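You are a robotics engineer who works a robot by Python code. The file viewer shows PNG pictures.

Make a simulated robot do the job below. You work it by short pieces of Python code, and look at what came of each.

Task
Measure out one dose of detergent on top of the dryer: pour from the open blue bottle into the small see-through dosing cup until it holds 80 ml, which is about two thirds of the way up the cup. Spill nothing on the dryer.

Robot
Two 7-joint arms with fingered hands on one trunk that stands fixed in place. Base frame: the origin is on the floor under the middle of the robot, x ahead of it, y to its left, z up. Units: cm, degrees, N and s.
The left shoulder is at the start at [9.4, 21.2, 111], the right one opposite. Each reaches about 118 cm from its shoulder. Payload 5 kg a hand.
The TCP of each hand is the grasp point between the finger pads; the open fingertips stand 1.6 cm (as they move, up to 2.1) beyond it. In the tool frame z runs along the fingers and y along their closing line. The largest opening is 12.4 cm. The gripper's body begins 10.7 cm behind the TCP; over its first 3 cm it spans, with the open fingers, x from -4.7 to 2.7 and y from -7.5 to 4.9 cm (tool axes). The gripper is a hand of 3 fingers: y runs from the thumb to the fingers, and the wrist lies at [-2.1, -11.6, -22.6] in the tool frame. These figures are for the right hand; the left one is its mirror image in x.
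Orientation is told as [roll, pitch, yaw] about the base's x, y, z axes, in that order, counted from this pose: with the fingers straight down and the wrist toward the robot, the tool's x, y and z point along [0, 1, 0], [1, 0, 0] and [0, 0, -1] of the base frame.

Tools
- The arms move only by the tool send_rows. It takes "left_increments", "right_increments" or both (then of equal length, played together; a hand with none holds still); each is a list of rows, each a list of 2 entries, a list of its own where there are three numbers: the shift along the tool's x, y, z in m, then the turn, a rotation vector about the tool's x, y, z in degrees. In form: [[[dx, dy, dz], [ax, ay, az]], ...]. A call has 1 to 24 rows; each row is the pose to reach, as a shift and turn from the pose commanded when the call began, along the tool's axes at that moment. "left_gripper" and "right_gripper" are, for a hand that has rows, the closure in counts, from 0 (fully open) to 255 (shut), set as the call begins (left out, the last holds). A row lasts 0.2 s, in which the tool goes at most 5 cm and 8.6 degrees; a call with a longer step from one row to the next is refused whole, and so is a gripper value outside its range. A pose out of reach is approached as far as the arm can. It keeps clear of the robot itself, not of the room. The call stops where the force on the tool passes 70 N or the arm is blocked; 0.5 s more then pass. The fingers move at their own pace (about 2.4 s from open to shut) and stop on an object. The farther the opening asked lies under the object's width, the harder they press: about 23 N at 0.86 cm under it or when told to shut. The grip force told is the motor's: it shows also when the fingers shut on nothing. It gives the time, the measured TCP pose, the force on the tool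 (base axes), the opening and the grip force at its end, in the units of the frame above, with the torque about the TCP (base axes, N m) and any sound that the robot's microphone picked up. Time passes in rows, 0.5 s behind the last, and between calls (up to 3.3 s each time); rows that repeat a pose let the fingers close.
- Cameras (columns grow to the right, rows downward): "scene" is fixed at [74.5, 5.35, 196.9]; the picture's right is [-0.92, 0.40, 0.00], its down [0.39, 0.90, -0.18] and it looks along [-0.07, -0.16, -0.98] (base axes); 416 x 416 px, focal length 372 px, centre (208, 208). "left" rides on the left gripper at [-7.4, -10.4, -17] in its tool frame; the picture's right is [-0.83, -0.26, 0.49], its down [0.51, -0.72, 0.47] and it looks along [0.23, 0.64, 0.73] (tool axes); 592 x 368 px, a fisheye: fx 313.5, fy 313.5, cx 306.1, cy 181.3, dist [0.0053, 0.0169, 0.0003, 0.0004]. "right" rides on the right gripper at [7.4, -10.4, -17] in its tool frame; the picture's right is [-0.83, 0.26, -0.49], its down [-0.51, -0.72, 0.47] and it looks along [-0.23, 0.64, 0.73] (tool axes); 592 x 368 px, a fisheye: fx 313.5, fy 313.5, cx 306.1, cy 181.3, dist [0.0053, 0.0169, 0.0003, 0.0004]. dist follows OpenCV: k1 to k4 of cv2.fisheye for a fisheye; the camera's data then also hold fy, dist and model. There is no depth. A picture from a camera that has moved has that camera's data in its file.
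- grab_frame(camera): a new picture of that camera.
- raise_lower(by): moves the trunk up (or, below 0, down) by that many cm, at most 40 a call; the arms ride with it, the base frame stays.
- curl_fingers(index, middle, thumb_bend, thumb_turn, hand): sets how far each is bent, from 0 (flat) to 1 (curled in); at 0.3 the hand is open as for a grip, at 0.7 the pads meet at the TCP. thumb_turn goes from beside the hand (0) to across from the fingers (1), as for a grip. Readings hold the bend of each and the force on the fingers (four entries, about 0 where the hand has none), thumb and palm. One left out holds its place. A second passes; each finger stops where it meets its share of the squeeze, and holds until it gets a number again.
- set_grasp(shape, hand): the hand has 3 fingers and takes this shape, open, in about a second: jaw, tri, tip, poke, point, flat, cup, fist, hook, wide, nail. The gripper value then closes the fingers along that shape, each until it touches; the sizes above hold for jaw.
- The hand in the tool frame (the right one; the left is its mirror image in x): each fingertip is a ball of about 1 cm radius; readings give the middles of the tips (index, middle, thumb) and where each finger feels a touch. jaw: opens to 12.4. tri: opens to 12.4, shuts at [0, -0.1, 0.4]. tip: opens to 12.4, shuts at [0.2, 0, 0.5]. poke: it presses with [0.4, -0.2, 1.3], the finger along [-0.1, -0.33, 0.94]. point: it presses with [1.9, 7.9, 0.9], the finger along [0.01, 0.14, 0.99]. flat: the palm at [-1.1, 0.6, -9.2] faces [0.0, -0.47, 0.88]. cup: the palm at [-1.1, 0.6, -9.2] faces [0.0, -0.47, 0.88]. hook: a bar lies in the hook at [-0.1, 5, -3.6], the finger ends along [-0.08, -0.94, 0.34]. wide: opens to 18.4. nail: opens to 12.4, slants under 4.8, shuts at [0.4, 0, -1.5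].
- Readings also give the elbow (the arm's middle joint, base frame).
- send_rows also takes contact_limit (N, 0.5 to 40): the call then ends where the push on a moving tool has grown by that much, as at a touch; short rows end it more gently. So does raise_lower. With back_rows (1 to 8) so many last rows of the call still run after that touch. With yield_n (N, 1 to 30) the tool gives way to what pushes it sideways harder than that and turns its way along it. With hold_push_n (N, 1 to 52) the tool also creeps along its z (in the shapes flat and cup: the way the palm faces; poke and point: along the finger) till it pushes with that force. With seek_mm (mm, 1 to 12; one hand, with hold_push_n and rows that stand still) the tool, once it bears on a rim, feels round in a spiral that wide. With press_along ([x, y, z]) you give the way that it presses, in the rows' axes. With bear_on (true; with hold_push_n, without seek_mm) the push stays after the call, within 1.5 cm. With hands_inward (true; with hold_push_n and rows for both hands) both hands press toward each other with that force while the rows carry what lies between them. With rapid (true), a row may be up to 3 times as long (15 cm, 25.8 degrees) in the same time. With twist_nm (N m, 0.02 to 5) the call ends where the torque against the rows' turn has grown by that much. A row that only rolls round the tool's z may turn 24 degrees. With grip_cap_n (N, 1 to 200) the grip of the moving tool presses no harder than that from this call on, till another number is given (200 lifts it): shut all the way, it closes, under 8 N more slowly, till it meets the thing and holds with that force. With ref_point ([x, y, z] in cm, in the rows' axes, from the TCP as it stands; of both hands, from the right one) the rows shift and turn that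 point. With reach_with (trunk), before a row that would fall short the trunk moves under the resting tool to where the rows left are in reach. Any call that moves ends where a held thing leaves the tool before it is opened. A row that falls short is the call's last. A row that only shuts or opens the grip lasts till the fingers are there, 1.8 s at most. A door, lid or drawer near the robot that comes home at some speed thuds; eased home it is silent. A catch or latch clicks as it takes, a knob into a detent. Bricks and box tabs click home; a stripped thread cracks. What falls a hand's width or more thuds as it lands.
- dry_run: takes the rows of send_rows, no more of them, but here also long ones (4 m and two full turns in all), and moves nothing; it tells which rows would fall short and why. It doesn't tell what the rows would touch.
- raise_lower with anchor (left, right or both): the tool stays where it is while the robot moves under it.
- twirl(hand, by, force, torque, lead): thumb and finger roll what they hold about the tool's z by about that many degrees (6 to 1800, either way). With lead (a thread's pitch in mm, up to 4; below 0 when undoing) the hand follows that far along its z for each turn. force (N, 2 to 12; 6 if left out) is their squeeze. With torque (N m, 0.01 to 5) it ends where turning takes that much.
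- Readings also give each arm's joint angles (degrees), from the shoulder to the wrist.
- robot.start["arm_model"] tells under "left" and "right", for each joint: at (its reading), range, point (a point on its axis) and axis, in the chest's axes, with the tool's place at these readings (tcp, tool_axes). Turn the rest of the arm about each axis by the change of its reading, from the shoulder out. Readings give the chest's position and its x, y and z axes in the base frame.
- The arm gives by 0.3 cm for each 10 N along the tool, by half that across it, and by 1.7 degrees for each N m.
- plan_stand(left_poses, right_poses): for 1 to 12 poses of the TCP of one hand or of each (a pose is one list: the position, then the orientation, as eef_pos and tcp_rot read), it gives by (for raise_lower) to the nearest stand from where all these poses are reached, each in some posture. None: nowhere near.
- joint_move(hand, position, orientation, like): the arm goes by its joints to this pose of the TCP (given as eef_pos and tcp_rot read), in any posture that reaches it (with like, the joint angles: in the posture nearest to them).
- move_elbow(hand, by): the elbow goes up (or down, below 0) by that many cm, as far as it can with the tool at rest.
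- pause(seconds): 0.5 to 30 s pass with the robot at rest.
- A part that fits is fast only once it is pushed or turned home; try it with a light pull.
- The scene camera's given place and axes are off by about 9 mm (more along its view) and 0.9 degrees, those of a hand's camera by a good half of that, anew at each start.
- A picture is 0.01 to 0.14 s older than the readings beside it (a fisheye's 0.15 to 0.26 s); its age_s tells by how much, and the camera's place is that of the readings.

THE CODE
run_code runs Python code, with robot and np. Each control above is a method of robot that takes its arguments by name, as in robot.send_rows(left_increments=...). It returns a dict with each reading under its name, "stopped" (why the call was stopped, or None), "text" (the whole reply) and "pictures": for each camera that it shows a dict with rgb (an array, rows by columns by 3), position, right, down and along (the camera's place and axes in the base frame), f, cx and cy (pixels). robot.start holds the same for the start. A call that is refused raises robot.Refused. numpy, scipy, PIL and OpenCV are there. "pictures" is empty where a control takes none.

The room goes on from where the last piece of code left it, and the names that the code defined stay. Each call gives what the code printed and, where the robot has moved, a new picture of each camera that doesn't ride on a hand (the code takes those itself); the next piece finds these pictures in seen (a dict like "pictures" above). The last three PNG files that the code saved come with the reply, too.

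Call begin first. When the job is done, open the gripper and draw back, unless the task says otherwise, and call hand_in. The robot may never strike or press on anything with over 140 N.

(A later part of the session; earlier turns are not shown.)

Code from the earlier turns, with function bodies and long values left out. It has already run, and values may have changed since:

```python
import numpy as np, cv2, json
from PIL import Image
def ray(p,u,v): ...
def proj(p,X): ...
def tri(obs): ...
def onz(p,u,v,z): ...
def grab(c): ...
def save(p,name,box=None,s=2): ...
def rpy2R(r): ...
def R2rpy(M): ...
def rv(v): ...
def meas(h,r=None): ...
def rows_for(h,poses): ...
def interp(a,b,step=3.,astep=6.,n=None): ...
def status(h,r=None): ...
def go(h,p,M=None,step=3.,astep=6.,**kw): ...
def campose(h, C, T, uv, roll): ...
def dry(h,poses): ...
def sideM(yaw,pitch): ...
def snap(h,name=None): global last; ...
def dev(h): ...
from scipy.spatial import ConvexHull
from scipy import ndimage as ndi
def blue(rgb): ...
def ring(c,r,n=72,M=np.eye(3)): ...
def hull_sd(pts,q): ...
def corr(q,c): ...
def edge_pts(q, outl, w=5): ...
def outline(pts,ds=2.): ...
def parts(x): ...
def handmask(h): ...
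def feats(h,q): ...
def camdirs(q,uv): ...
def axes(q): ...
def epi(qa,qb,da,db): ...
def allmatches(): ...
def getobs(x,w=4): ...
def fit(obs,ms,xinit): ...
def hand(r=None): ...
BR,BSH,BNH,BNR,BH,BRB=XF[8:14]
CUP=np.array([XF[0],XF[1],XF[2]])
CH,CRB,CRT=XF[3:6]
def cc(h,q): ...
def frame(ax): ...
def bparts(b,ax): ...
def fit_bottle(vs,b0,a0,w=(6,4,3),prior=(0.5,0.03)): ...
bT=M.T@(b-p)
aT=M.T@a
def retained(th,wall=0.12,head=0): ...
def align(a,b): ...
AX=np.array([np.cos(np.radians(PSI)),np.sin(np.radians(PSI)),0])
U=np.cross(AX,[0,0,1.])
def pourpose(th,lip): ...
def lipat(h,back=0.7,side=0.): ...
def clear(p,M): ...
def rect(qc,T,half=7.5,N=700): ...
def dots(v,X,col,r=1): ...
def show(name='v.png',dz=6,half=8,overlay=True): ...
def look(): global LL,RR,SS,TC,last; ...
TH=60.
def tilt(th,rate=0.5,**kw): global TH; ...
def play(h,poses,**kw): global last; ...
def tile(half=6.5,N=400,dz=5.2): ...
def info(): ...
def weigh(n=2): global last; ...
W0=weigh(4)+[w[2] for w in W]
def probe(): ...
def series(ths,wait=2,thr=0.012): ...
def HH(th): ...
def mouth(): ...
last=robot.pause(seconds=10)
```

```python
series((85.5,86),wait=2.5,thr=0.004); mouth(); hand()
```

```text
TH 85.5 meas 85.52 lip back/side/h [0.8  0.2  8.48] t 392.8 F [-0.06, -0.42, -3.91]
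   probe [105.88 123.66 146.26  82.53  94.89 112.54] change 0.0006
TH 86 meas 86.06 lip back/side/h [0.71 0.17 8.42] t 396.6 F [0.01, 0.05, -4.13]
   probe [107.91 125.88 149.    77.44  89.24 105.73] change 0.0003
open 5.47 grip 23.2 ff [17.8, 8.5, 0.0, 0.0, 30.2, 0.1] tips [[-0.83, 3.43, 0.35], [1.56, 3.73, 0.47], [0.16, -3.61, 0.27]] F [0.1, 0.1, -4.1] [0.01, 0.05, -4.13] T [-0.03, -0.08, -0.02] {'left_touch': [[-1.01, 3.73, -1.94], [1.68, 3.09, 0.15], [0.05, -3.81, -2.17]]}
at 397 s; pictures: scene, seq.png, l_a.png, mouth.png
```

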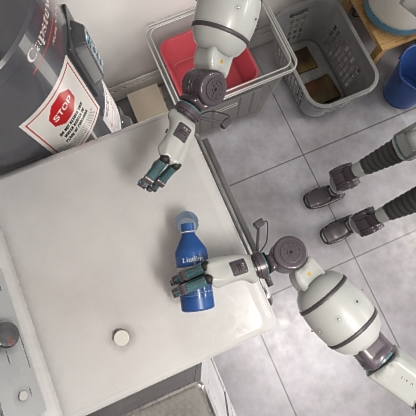

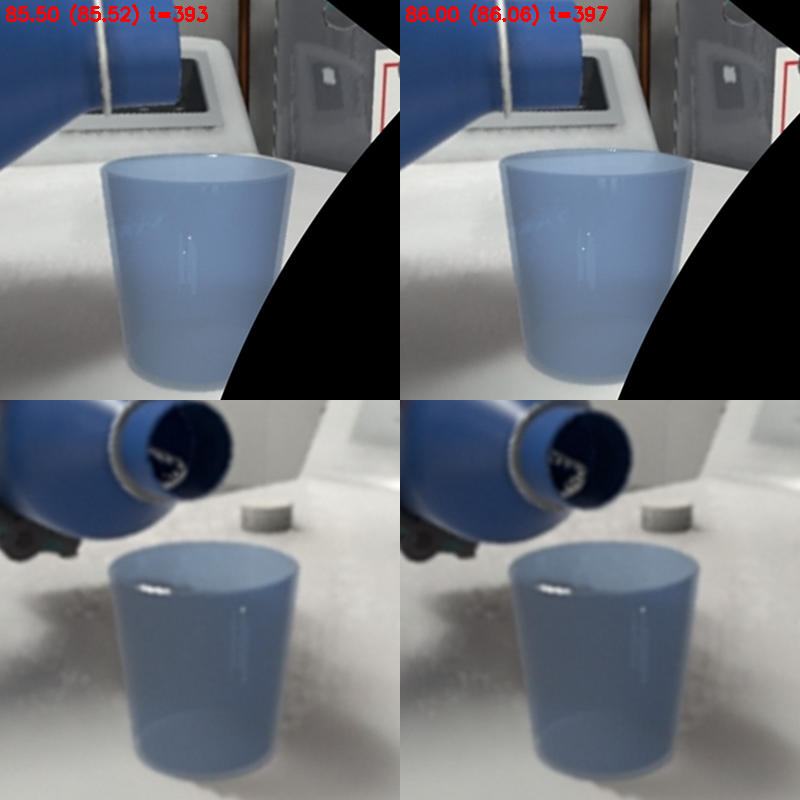

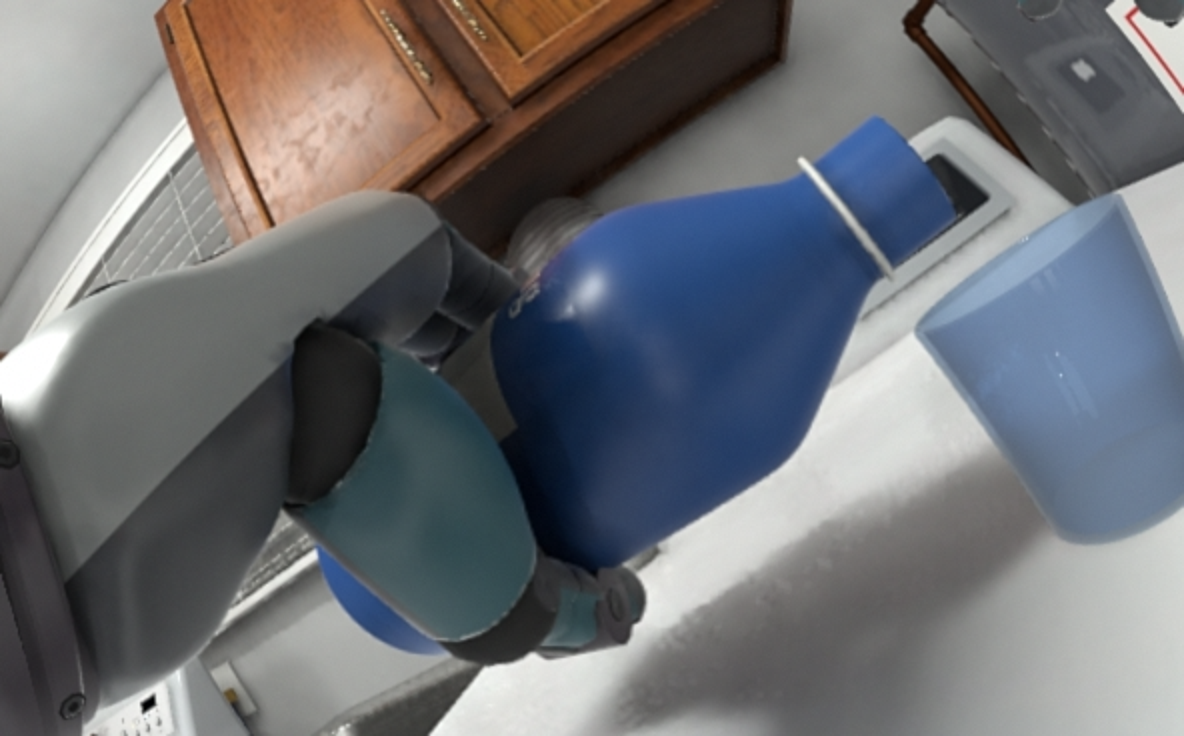

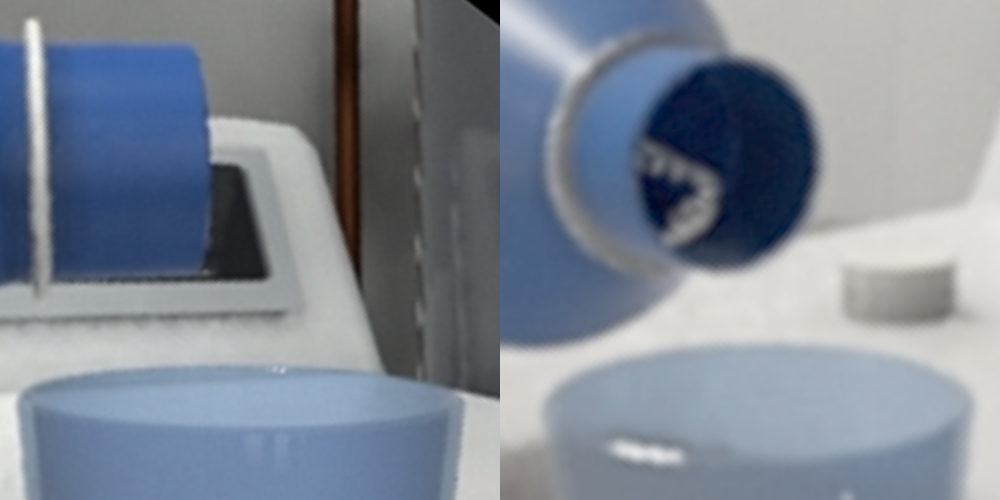

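```python
def bpose():
    p,M=TC; b,a,n,e=fit_bottle([('left',LL),('right',RR),('scene',SS)],p+M@bT,M@aT,w=(9,6,3),prior=(0.5,0.06))
    dn=np.array([0,0,-1.]); dn=dn-a*(a@dn); dn/=np.linalg.norm(dn); lip=b+a*BH+dn*BNR-CUP
    return np.degrees(np.arccos(a[2])),np.array([-lip@U,lip@AX,lip[2]]),M.T@(b+a*BH-p),M.T@a
def neckpx(q):
    m=blue(q['rgb'])>0.45; sub=m[40:135,415:490]; lab,n=ndi.label(sub); k=np.argmax(np.bincount(lab.ravel())[1:])+1
    yy,xx=np.nonzero(lab==k); s=xx-yy*0.85; i=np.argsort(-(xx*0.75-yy*0.66))[:300]; return np.array([xx[i].mean()+415,yy[i].mean()+40])
print(bpose(),neckpx(LL))
for i in range(6):
    look(); print(last['clock'],neckpx(LL),probe()[:,0].ravel(),last['left_finger forces'],last['left_ft_torque'])
print(bpose()); mouth(); Image.fromarray(tile()).save('seq.png')
```

```text
(np.float64(87.68943654390606), array([0.76, 0.01, 8.2 ]), array([-13.11,   0.01,  -5.6 ]), array([-0.98, -0.02, -0.21])) [455.32  79.02]
397.2 [455.37  79.13] [103.42 120.66 142.99  70.81  81.74  97.05] [17.8, 8.5, 0.0, 0.0, 30.2, 0.0] [0.02, -0.06, -0.05]
397.8 [455.08  78.8 ] [104.02 121.24 143.7   82.91  95.01 112.71] [17.8, 8.5, 0.0, 0.0, 30.3, 0.0] [0.04, -0.1, -0.03]
398.4 [455.39  79.09] [106.14 123.83 146.61  75.97  87.33 103.96] [17.8, 8.5, 0.0, 0.0, 30.2, 0.1] [0.07, -0.14, 0.01]
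399.0 [455.19  78.84] [109.55 127.59 151.16  80.23  92.48 109.48] [17.8, 8.6, 0.1, 0.0, 30.2, 0.0] [0.05, -0.08, 0.01]
399.6 [455.18  78.66] [103.19 120.12 142.48  80.65  92.97 109.68] [18.5, 7.7, 0.1, 0.1, 30.5, 0.1] [0.05, -0.05, 0.01]
400.2 [454.57  77.18] [110.84 129.17 152.7   75.07  86.53 102.53] [18.5, 7.8, 0.0, 0.0, 30.4, 0.0] [0.01, -0.11, -0.02]
(np.float64(87.29706162473492), array([ 0.74, -0.12,  8.29]), array([-13.11,   0.02,  -5.74]), array([-0.97, -0.02, -0.22]))
at 400 s; pictures: scene, mouth.png, seq.png
```

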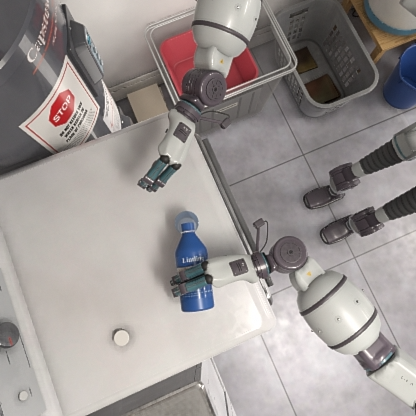

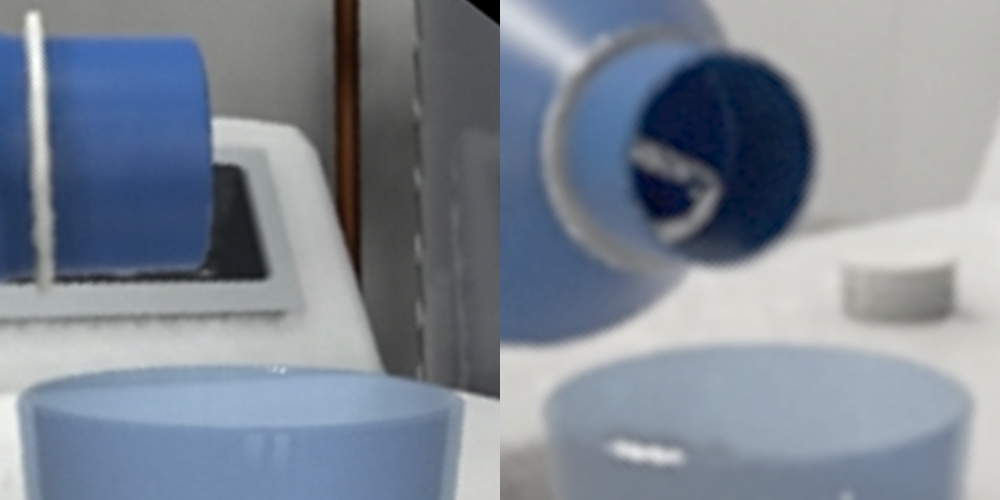

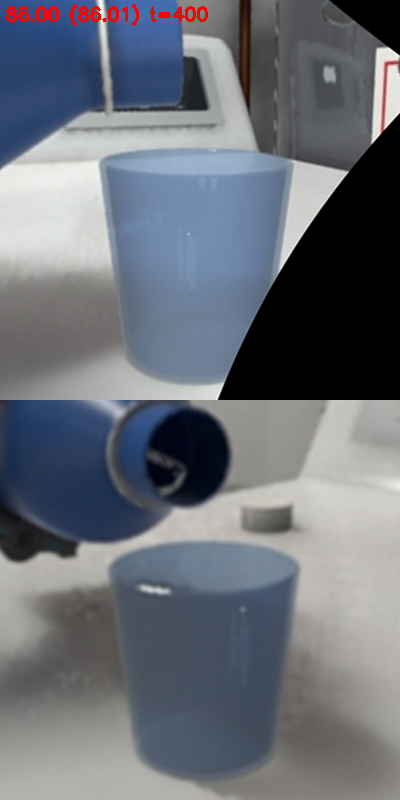

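```python
RQ=cc('right',RR)
def cupmask(qc,z0,z1,shr=0.35):
    rr=lambda z:CRB+(CRT-CRB)*z/CH-shr
    pts=proj(qc,np.vstack([ring(CUP+[0,0,z0],rr(z0)),ring(CUP+[0,0,z1],rr(z1))])); m=np.zeros((368,592),np.uint8)
    cv2.fillConvexPoly(m,np.round(pts[ConvexHull(pts).vertices]).astype(np.int32),1); return m>0
MK=cupmask(RQ,0.1,CH-0.3); REFM=np.zeros((368,592),bool); REFM[250:340,20:120]=True
def norm(q):
    f=ndi.gaussian_filter(q['rgb'].astype(float),(1.3,1.3,0)); return f/f[REFM].mean(0)*170
def change(a,b): return np.abs(norm(a)-norm(b)).max(-1)[MK].max()
def watch(T,ref,thr):
    global last,LL,RR,TC
    for i in range(int(T/0.5)+1):
        if i: last=robot.pause(seconds=0.5)
        RR=grab('right'); LL=grab('left'); TC=meas('left'); c=change(RR,ref); frames.append(tile()); cs.append(round(c,1))
        if c>thr: return True
    return False
look(); ref=RR; look(); print('noise',change(RR,ref))
ts=[]
for th in (86.4,86.8,87.2,87.6):
    frames=[];cs=[]; ref=RR; tilt(th,0.2); hit=watch(2.5,ref,12); print(th,cs,neckpx(LL)); ts.append(frames[-1])
    if hit:
        tilt(th-3,1.5); robot.pause(seconds=1); look(); ts.append(tile()); break
Image.fromarray(np.hstack(ts)).save('seq.png'); mouth(); print(bpose())
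```

```text
noise 2.0521565080851047
86.4 [np.float64(10.6), np.float64(44.4)] [455.32  77.83]
(np.float64(84.93839974809318), array([0.81, 0.15, 8.29]), array([-13.04,   0.01,  -5.66]), array([-0.98, -0.02, -0.21]))
at 406 s; pictures: scene, seq.png, mouth.png
```

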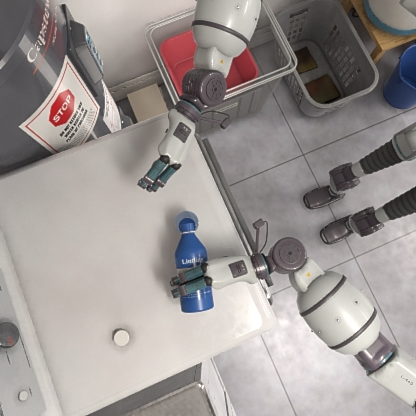

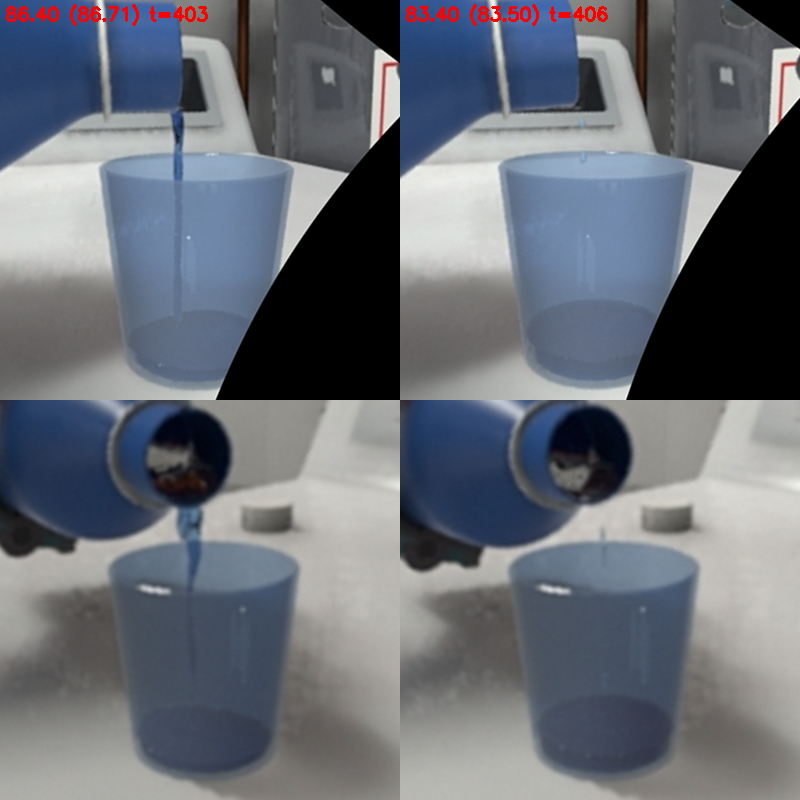

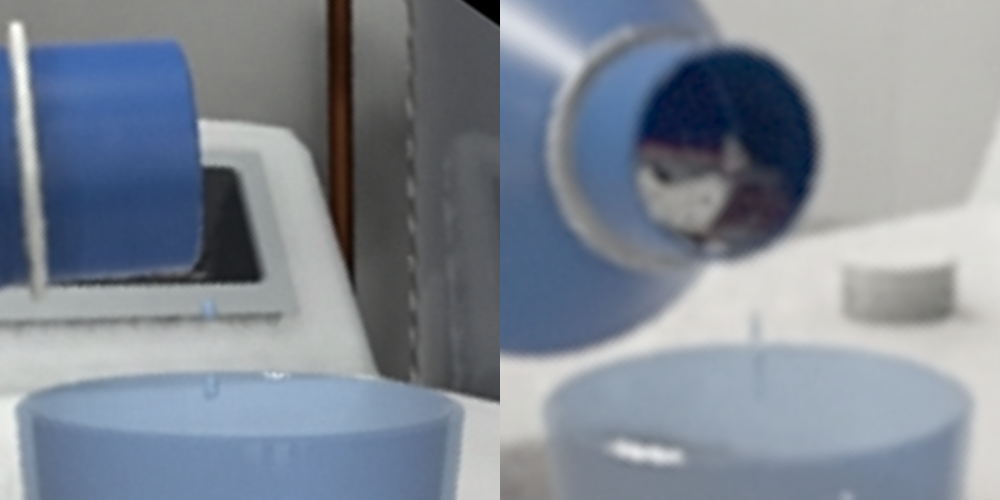

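```python
EMPTY=ref
look(); a=RR; robot.pause(seconds=2); look(); print(change(RR,a),last['clock'])
def big(name='big.png',levels=()):
    out=[]
    for h,q in (('left',LL),('right',RR)):
        v=rect(cc(h,q),CUP+[0,0,4.2],5.2,750)
        for z in levels: dots(v,ring(CUP+[0,0,z],CRB-0.15+(CRT-CRB)*z/CH,20),(255,255,0))
        dots(v,ring(CUP,CRB,20),(255,0,0)); dots(v,ring(CUP+[0,0,CH],CRT,20),(255,0,0))
        out.append(v['rgb'])
    Image.fromarray(np.hstack(out)).save(name)
big(levels=(0.8,))
d=(norm(RR)/norm(EMPTY)).mean(-1); q=dict(RQ); q['rgb']=np.repeat(np.clip((d-0.6)/0.6*255,0,255).astype(np.uint8)[...,None],3,-1)
Image.fromarray(rect(q,CUP+[0,0,4.2],5.2,750)['rgb']).save('diff.png')
```

```text
8.05914313343375 413.1
at 413 s; pictures: scene, big.png, diff.png
```

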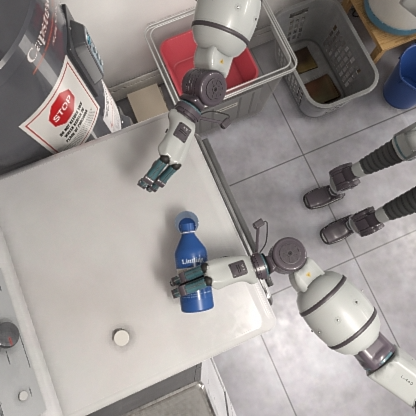

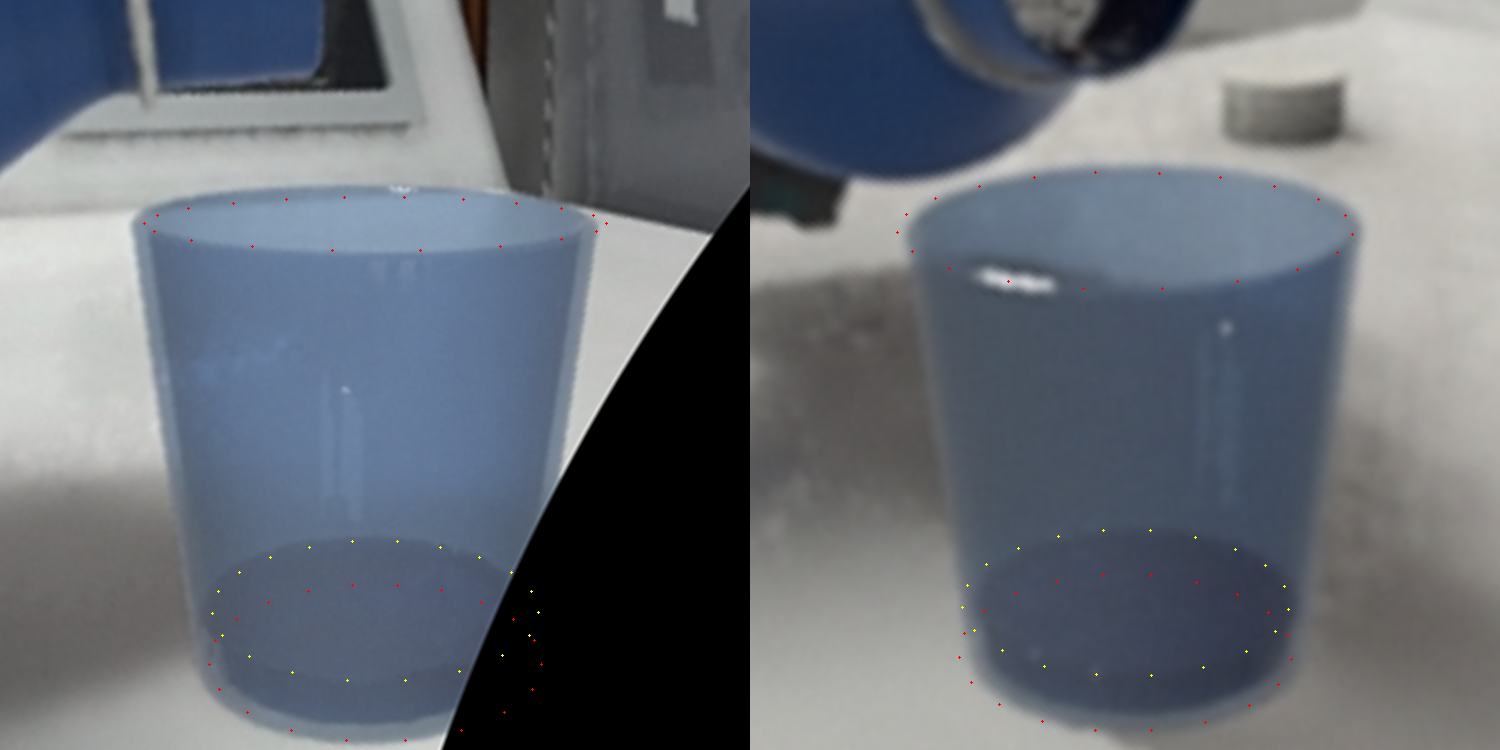

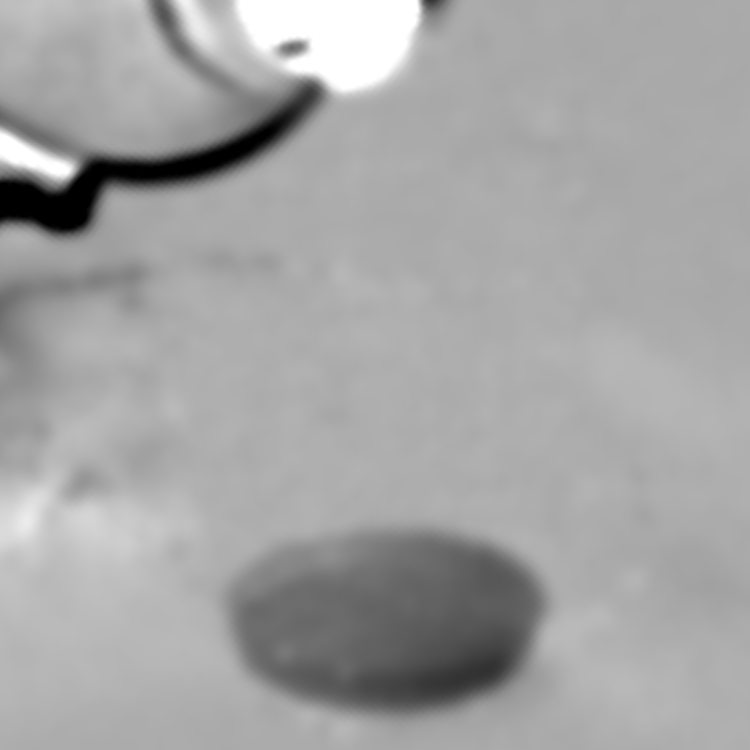

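```python
WALL,FLOOR=0.19,0.2
rin=lambda z:CRB-WALL+(CRT-CRB)*z/CH
def vol(z):
    z=max(z,FLOOR); a,b=rin(FLOOR),rin(z); return np.pi*(z-FLOOR)/3*(a*a+a*b+b*b)
print([(z,round(vol(z),1)) for z in (0.8,2,3,4,4.2,4.3,4.4,4.5,CH)])
vd=CUP-RQ['position']; az=np.arctan2(vd[1],vd[0])
AA=az+np.radians(np.r_[-55:56:5]); ZS=np.arange(0.2,6.0,0.02)
ARC=np.array([proj(RQ,CUP+np.c_[rin(z)*np.cos(AA),rin(z)*np.sin(AA),np.full(len(AA),z)]) for z in ZS])
def level(q,prof=False):
    d=np.log(norm(q)[...,1]/norm(EMPTY)[...,1])
    P=np.median(ndi.map_coordinates(d,[ARC[...,1],ARC[...,0]],order=1),axis=1)
    g=ndi.gaussian_filter1d(P,5,order=1)/0.02; i=np.argmax(g)
    return (ZS[i],g[i],P) if prof else (round(float(ZS[i]),2),round(float(g[i]),2))
print('now',level(RR))
def pour(th,zstop,T,back=4.5,thmax=None,minrate=2.0):
    global last,LL,RR,TC
    log=[];fr=[]; tilt(th,1.0); t0=last['clock']; tl=t0
    try:
        while True:
            RR=grab('right'); LL=grab('left'); TC=meas('left'); z,g=level(RR); t=last['clock']
            log.append((round(t-t0,1),round(TH,2),z,round(vol(z),1),g,neckpx(LL)[1].round(1))); fr.append((LL,RR,TC,TH,t))
            if z>=zstop or t-t0>T or g<0.1: break
            if thmax and len(log)>=4 and t-tl>1.4 and TH<thmax-0.01 and (log[-1][3]-log[-4][3])/(log[-1][0]-log[-4][0])<minrate:
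                tilt(min(thmax,TH+0.3),0.2); tl=last['clock']
            else: last=robot.pause(seconds=0.5)
    finally:
        tilt(TH-back,2.3)
    for l in log: print(*l)
    ts=[]
    for i in sorted(set(np.linspace(0,len(fr)-1,3).astype(int))):
        LL,RR,TC=fr[i][:3]; ts.append(tile())
    robot.pause(seconds=3); look(); ts.append(tile()); z,g=level(RR); print('after',z,g,vol(z))
    Image.fromarray(np.hstack(ts)).save('seq.png'); big(levels=(z,)); return z
z=pour(86.2,2.6,12,thmax=87)
```

```text
[(0.8, np.float64(9.8)), (2, np.float64(31.1)), (3, np.float64(50.4)), (4, np.float64(71.3)), (4.2, np.float64(75.6)), (4.3, np.float64(77.8)), (4.4, np.float64(80.1)), (4.5, np.float64(82.3)), (np.float64(6.361839049541825), np.float64(127.1))]
now (0.8, 0.32)
0.0 86.2 0.76 9.2 0.25 77.9
0.8 86.2 0.8 9.8 0.31 77.6
1.6 86.2 0.8 9.8 0.26 77.6
2.4 86.2 0.8 9.8 0.31 77.8
3.4 86.5 0.82 10.2 0.31 77.7
4.2 86.5 0.82 10.2 0.31 77.7
5.0 86.5 0.82 10.2 0.32 77.8
5.8 86.8 0.8 9.8 0.32 77.6
6.6 86.8 0.82 10.2 0.31 77.6
7.3 86.8 0.84 10.5 0.33 77.6
8.3 87 1.92 29.6 0.3 77.8
9.1 87 2.06 32.2 0.32 77.7
9.9 87 2.22 35.2 0.32 77.8
10.6 87 2.26 35.9 0.34 77.8
11.1 87 2.2 34.8 0.29 77.9
11.6 87 2.22 35.2 0.29 77.9
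12.2 87 2.18 34.4 0.3 77.8
after 2.26 0.31 35.94168557237516
at 431 s; pictures: scene, seq.png, big.png
```

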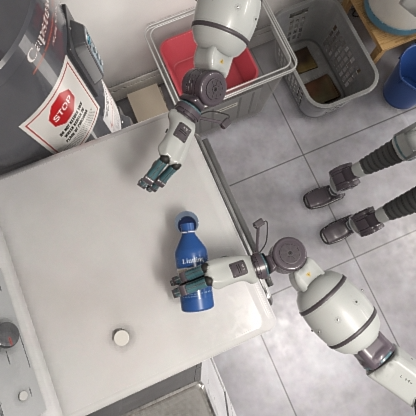

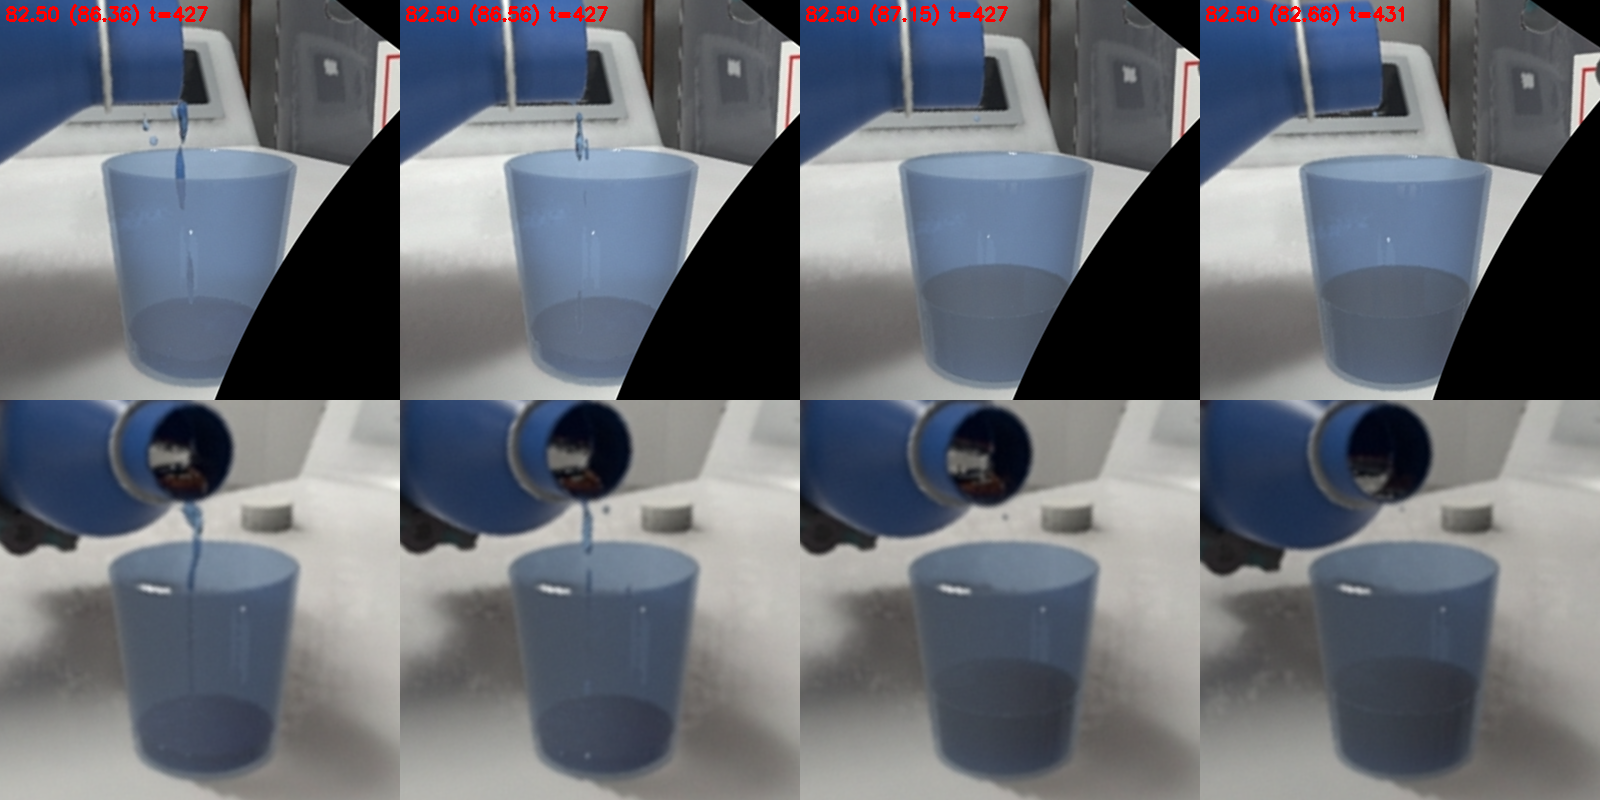

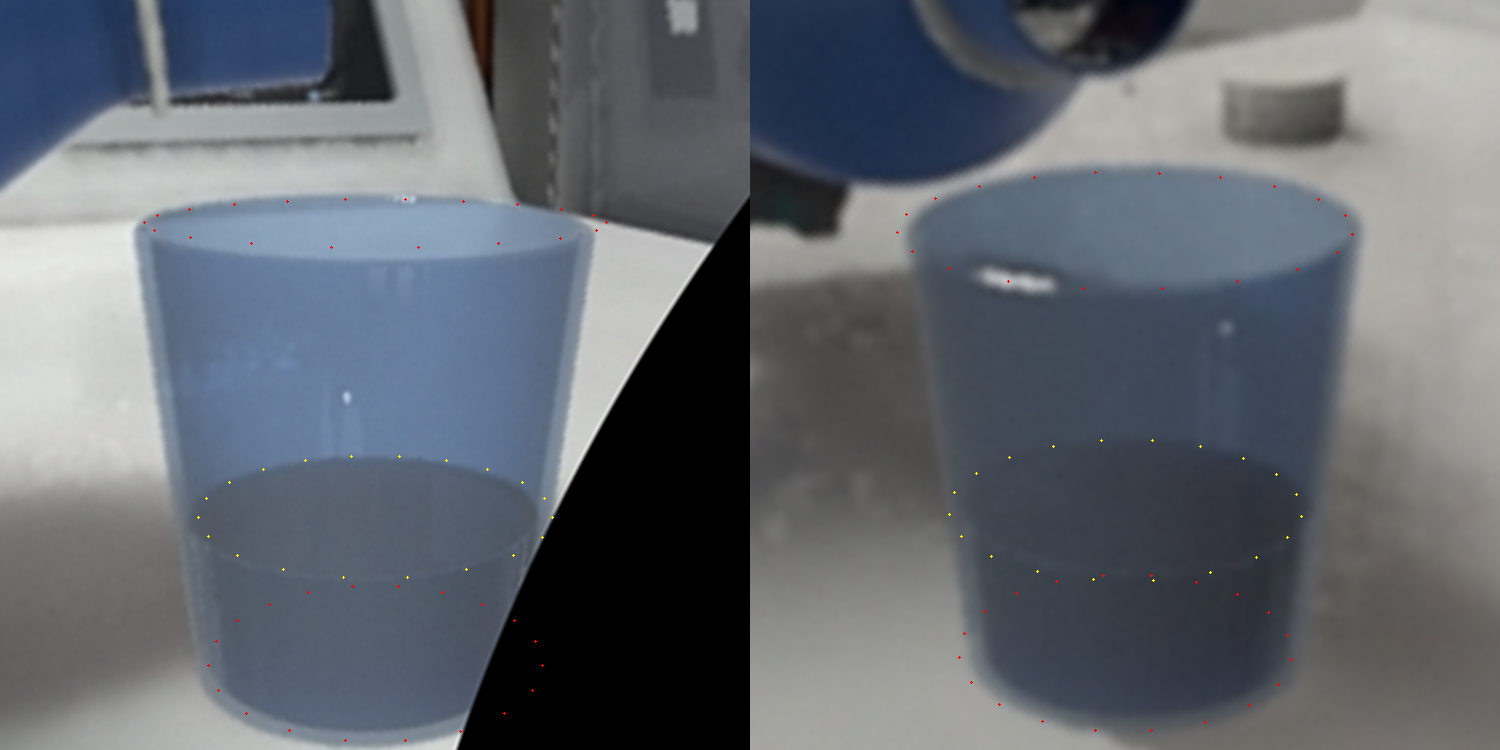

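```python
tilt(78,1.0); robot.pause(seconds=2)
W1=weigh(4); print('poured g',(np.mean(W1)-np.mean(W0))/9.81*1000)
look(); print(level(RR),neckpx(LL),bpose()); big(levels=(level(RR)[0],)); save(RR,'r_a.png'); save(SS,'s_a.png',(130,180,260,310),7)
```

```text
weights [-3.51, -3.54, -3.52, -3.53] mean -3.525
poured g 36.69724770642205
(2.26, 0.29) [454.23  77.08] (np.float64(79.5310912416582), array([0.65, 0.05, 8.97]), array([-13.07,  -0.03,  -5.52]), array([-0.98, -0.02, -0.21]))
at 555 s; pictures: scene, big.png, r_a.png, s_a.png
```

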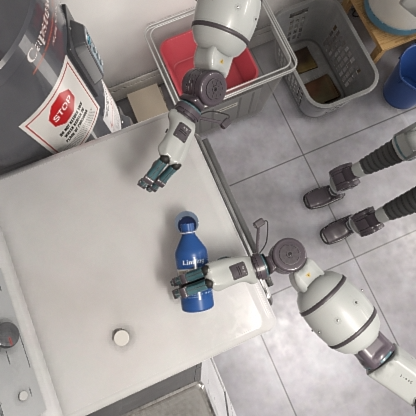

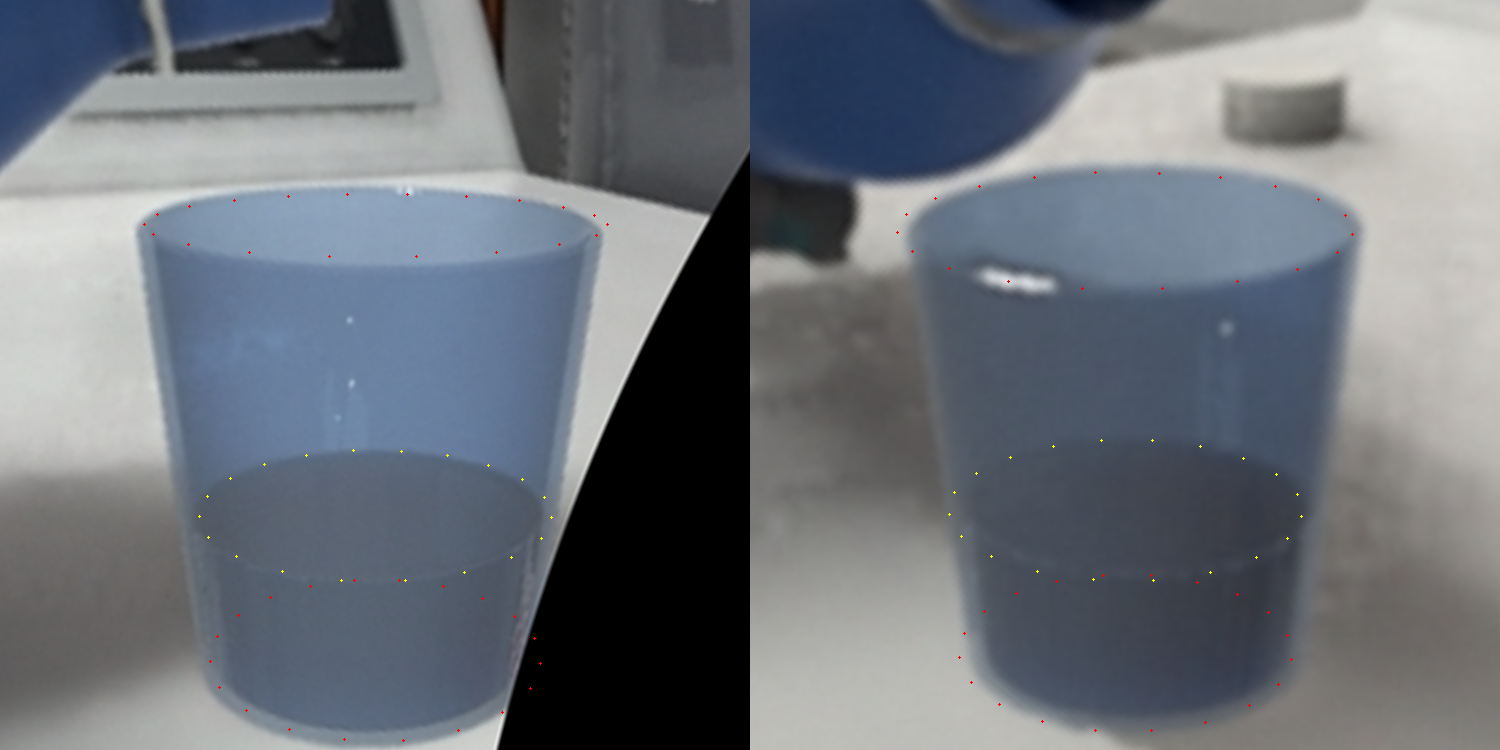

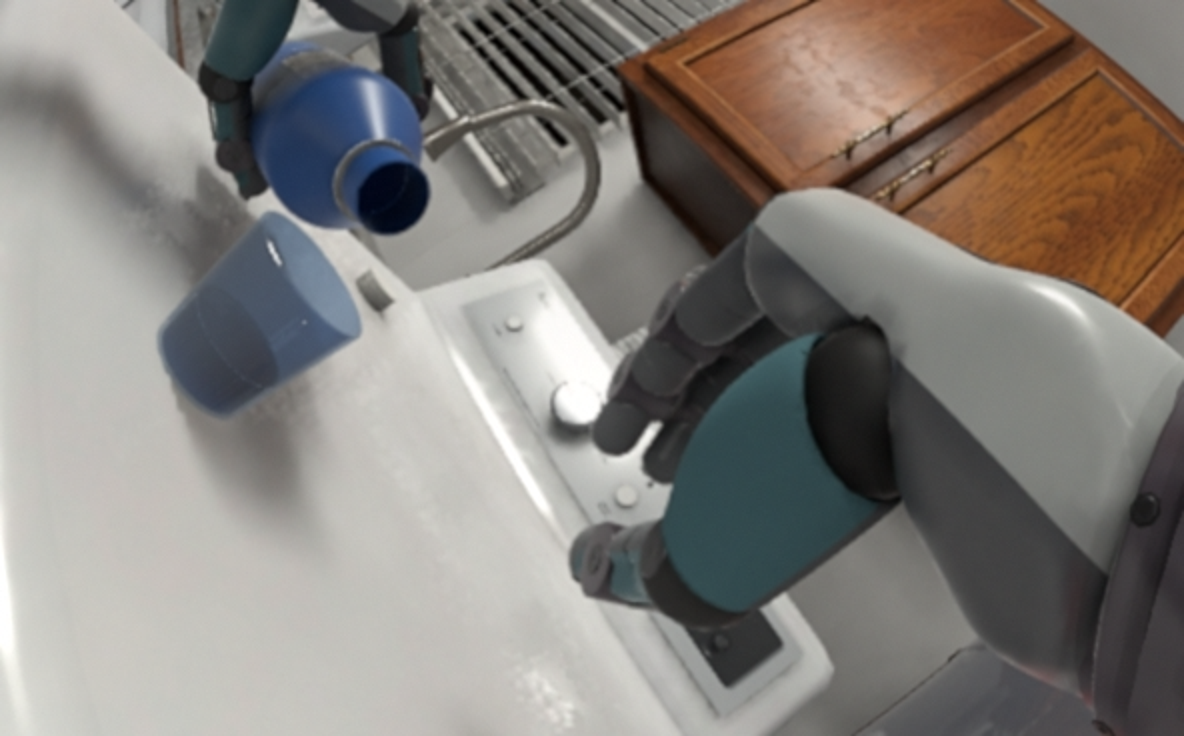

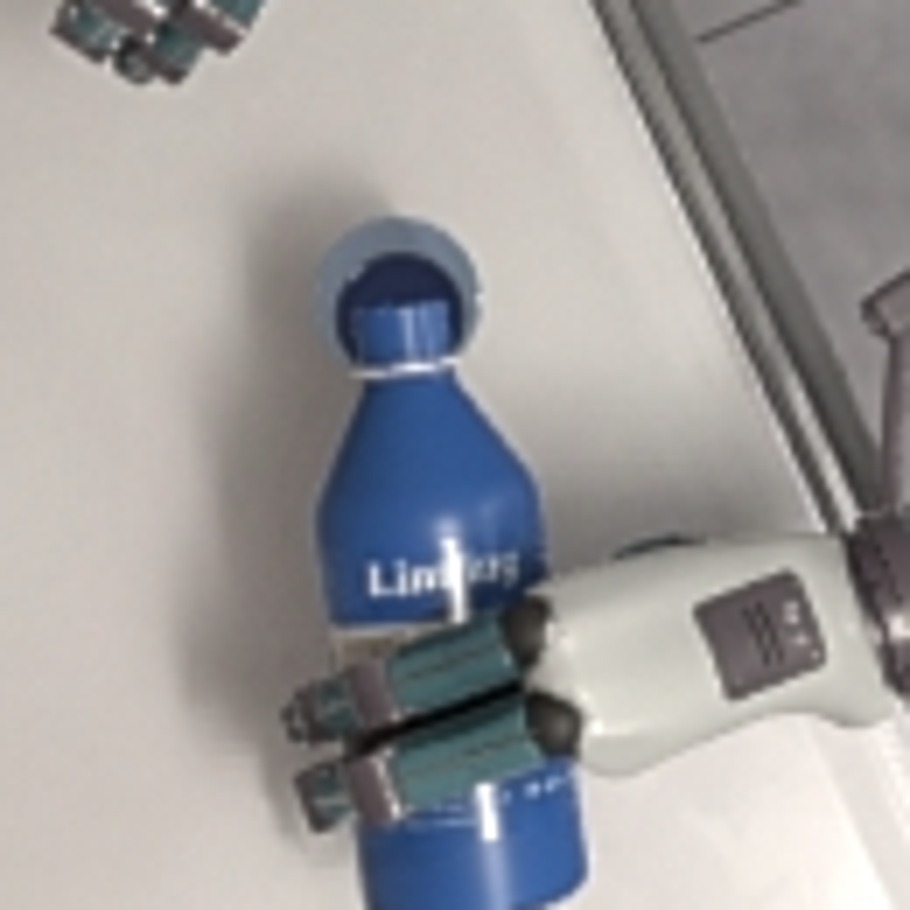

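```python
BACK,SIDE=0.3,0.3
def pour(th,zstop,T,back=5,pre=2.0):
    global last,LL,RR,TC,FR
    log=[];FR=fr=[]; tilt(th-pre,0.7); look(); print('pre',neckpx(LL),level(RR)); tilt(th,0.5); t0=last['clock']
    try:
        while True:
            RR=grab('right'); LL=grab('left'); TC=meas('left'); z,g=level(RR); t=last['clock']
            log.append((round(t-t0,1),round(TH,2),z,round(vol(z),1),g,neckpx(LL)[1].round(1))); fr.append((LL,RR,TC,TH,t))
            if z>=zstop or t-t0>=T or g<0.1 or log[-1][-1]>82: break
            last=robot.pause(seconds=0.5)
    finally:
        tilt(TH-back,2.5)
    for l in log: print(*l)
    ts=[]
    for i in sorted(set(np.linspace(0,len(fr)-1,4).astype(int))):
        LL,RR,TC=fr[i][:3]; ts.append(tile(N=360))
    robot.pause(seconds=4); look(); ts.append(tile(N=360)); z,g=level(RR); print('after',z,g,vol(z))
    Image.fromarray(np.hstack(ts)).save('seq.png'); big(levels=(z,)); return z
z=pour(87.8,3.4,6)
```

```text
pre [455.26  77.79] (2.26, 0.31)
0.0 87.8 2.4 38.6 0.31 78.3
0.8 87.8 2.58 42.1 0.34 78.0
1.6 87.8 2.76 45.6 0.35 78.0
2.4 87.8 2.86 47.6 0.34 78.0
2.9 87.8 2.86 47.6 0.36 78.1
3.4 87.8 2.86 47.6 0.36 78.0
3.9 87.8 2.8 46.4 0.31 78.0
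4.4 87.8 2.8 46.4 0.3 78.0
4.9 87.8 2.82 46.8 0.28 78.0
5.4 87.8 2.8 46.4 0.29 78.0
6.0 87.8 2.8 46.4 0.29 78.0
after 2.9 0.29 48.387679190032024
at 572 s; pictures: scene, seq.png, big.png
```

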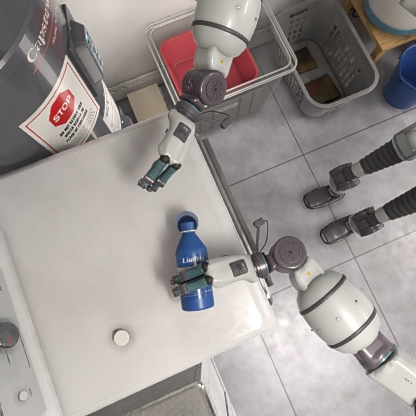

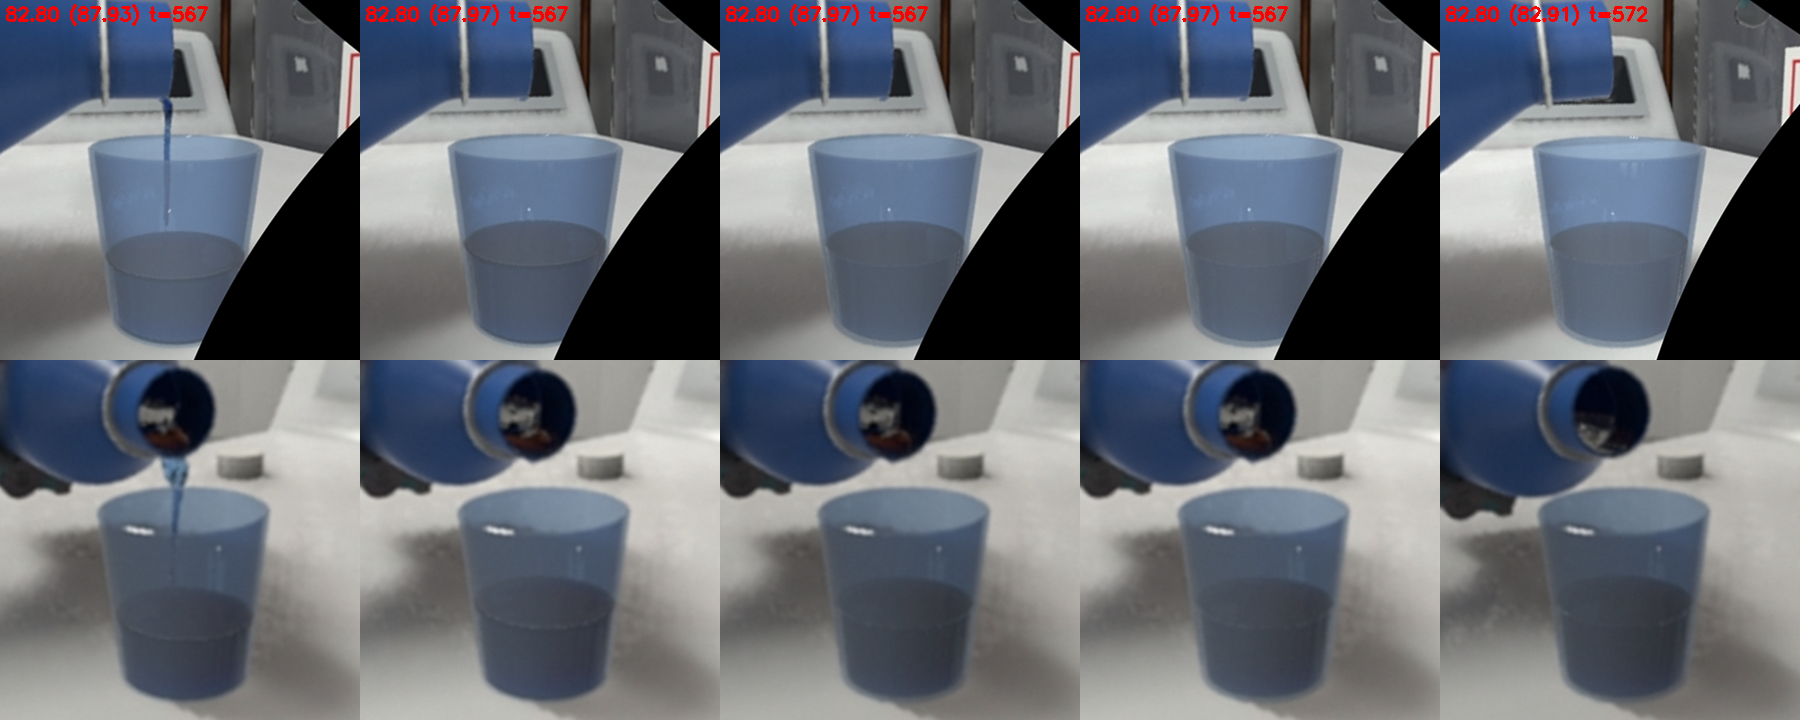

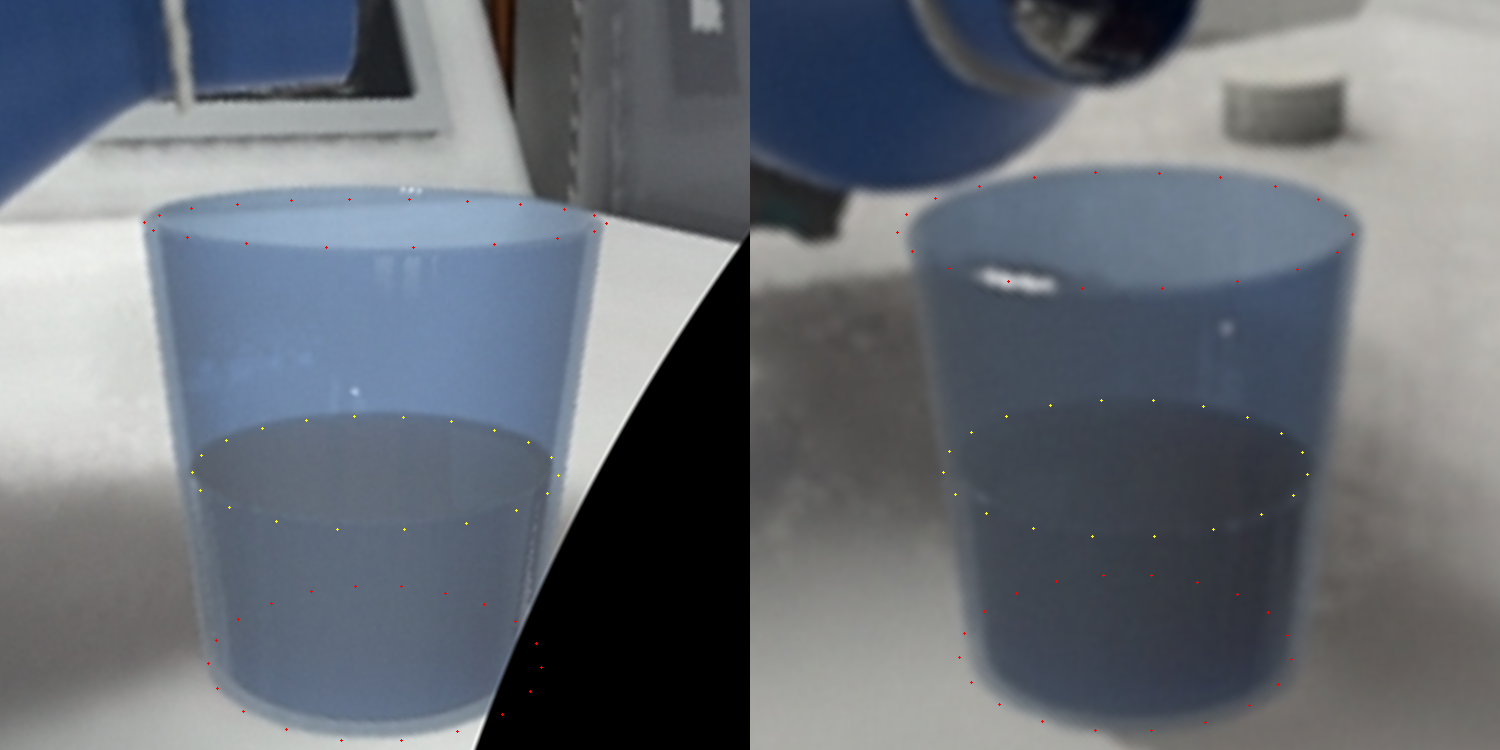

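```python
z=pour(88.8,3.9,4.5)
```

```text
pre [455.38  77.87] (2.9, 0.31)
0.0 88.8 3.12 52.8 0.36 78.1
0.8 88.8 3.3 56.5 0.36 78.2
1.6 88.8 3.48 60.2 0.42 78.2
2.4 88.8 3.64 63.6 0.37 78.4
3.1 88.8 3.62 63.1 0.41 78.4
3.7 88.8 3.62 63.1 0.42 78.4
4.2 88.8 3.5 60.6 0.31 78.4
4.7 88.8 3.62 63.1 0.28 78.5
after 3.66 0.34 63.99209645168252
at 586 s; pictures: scene, seq.png, big.png
```

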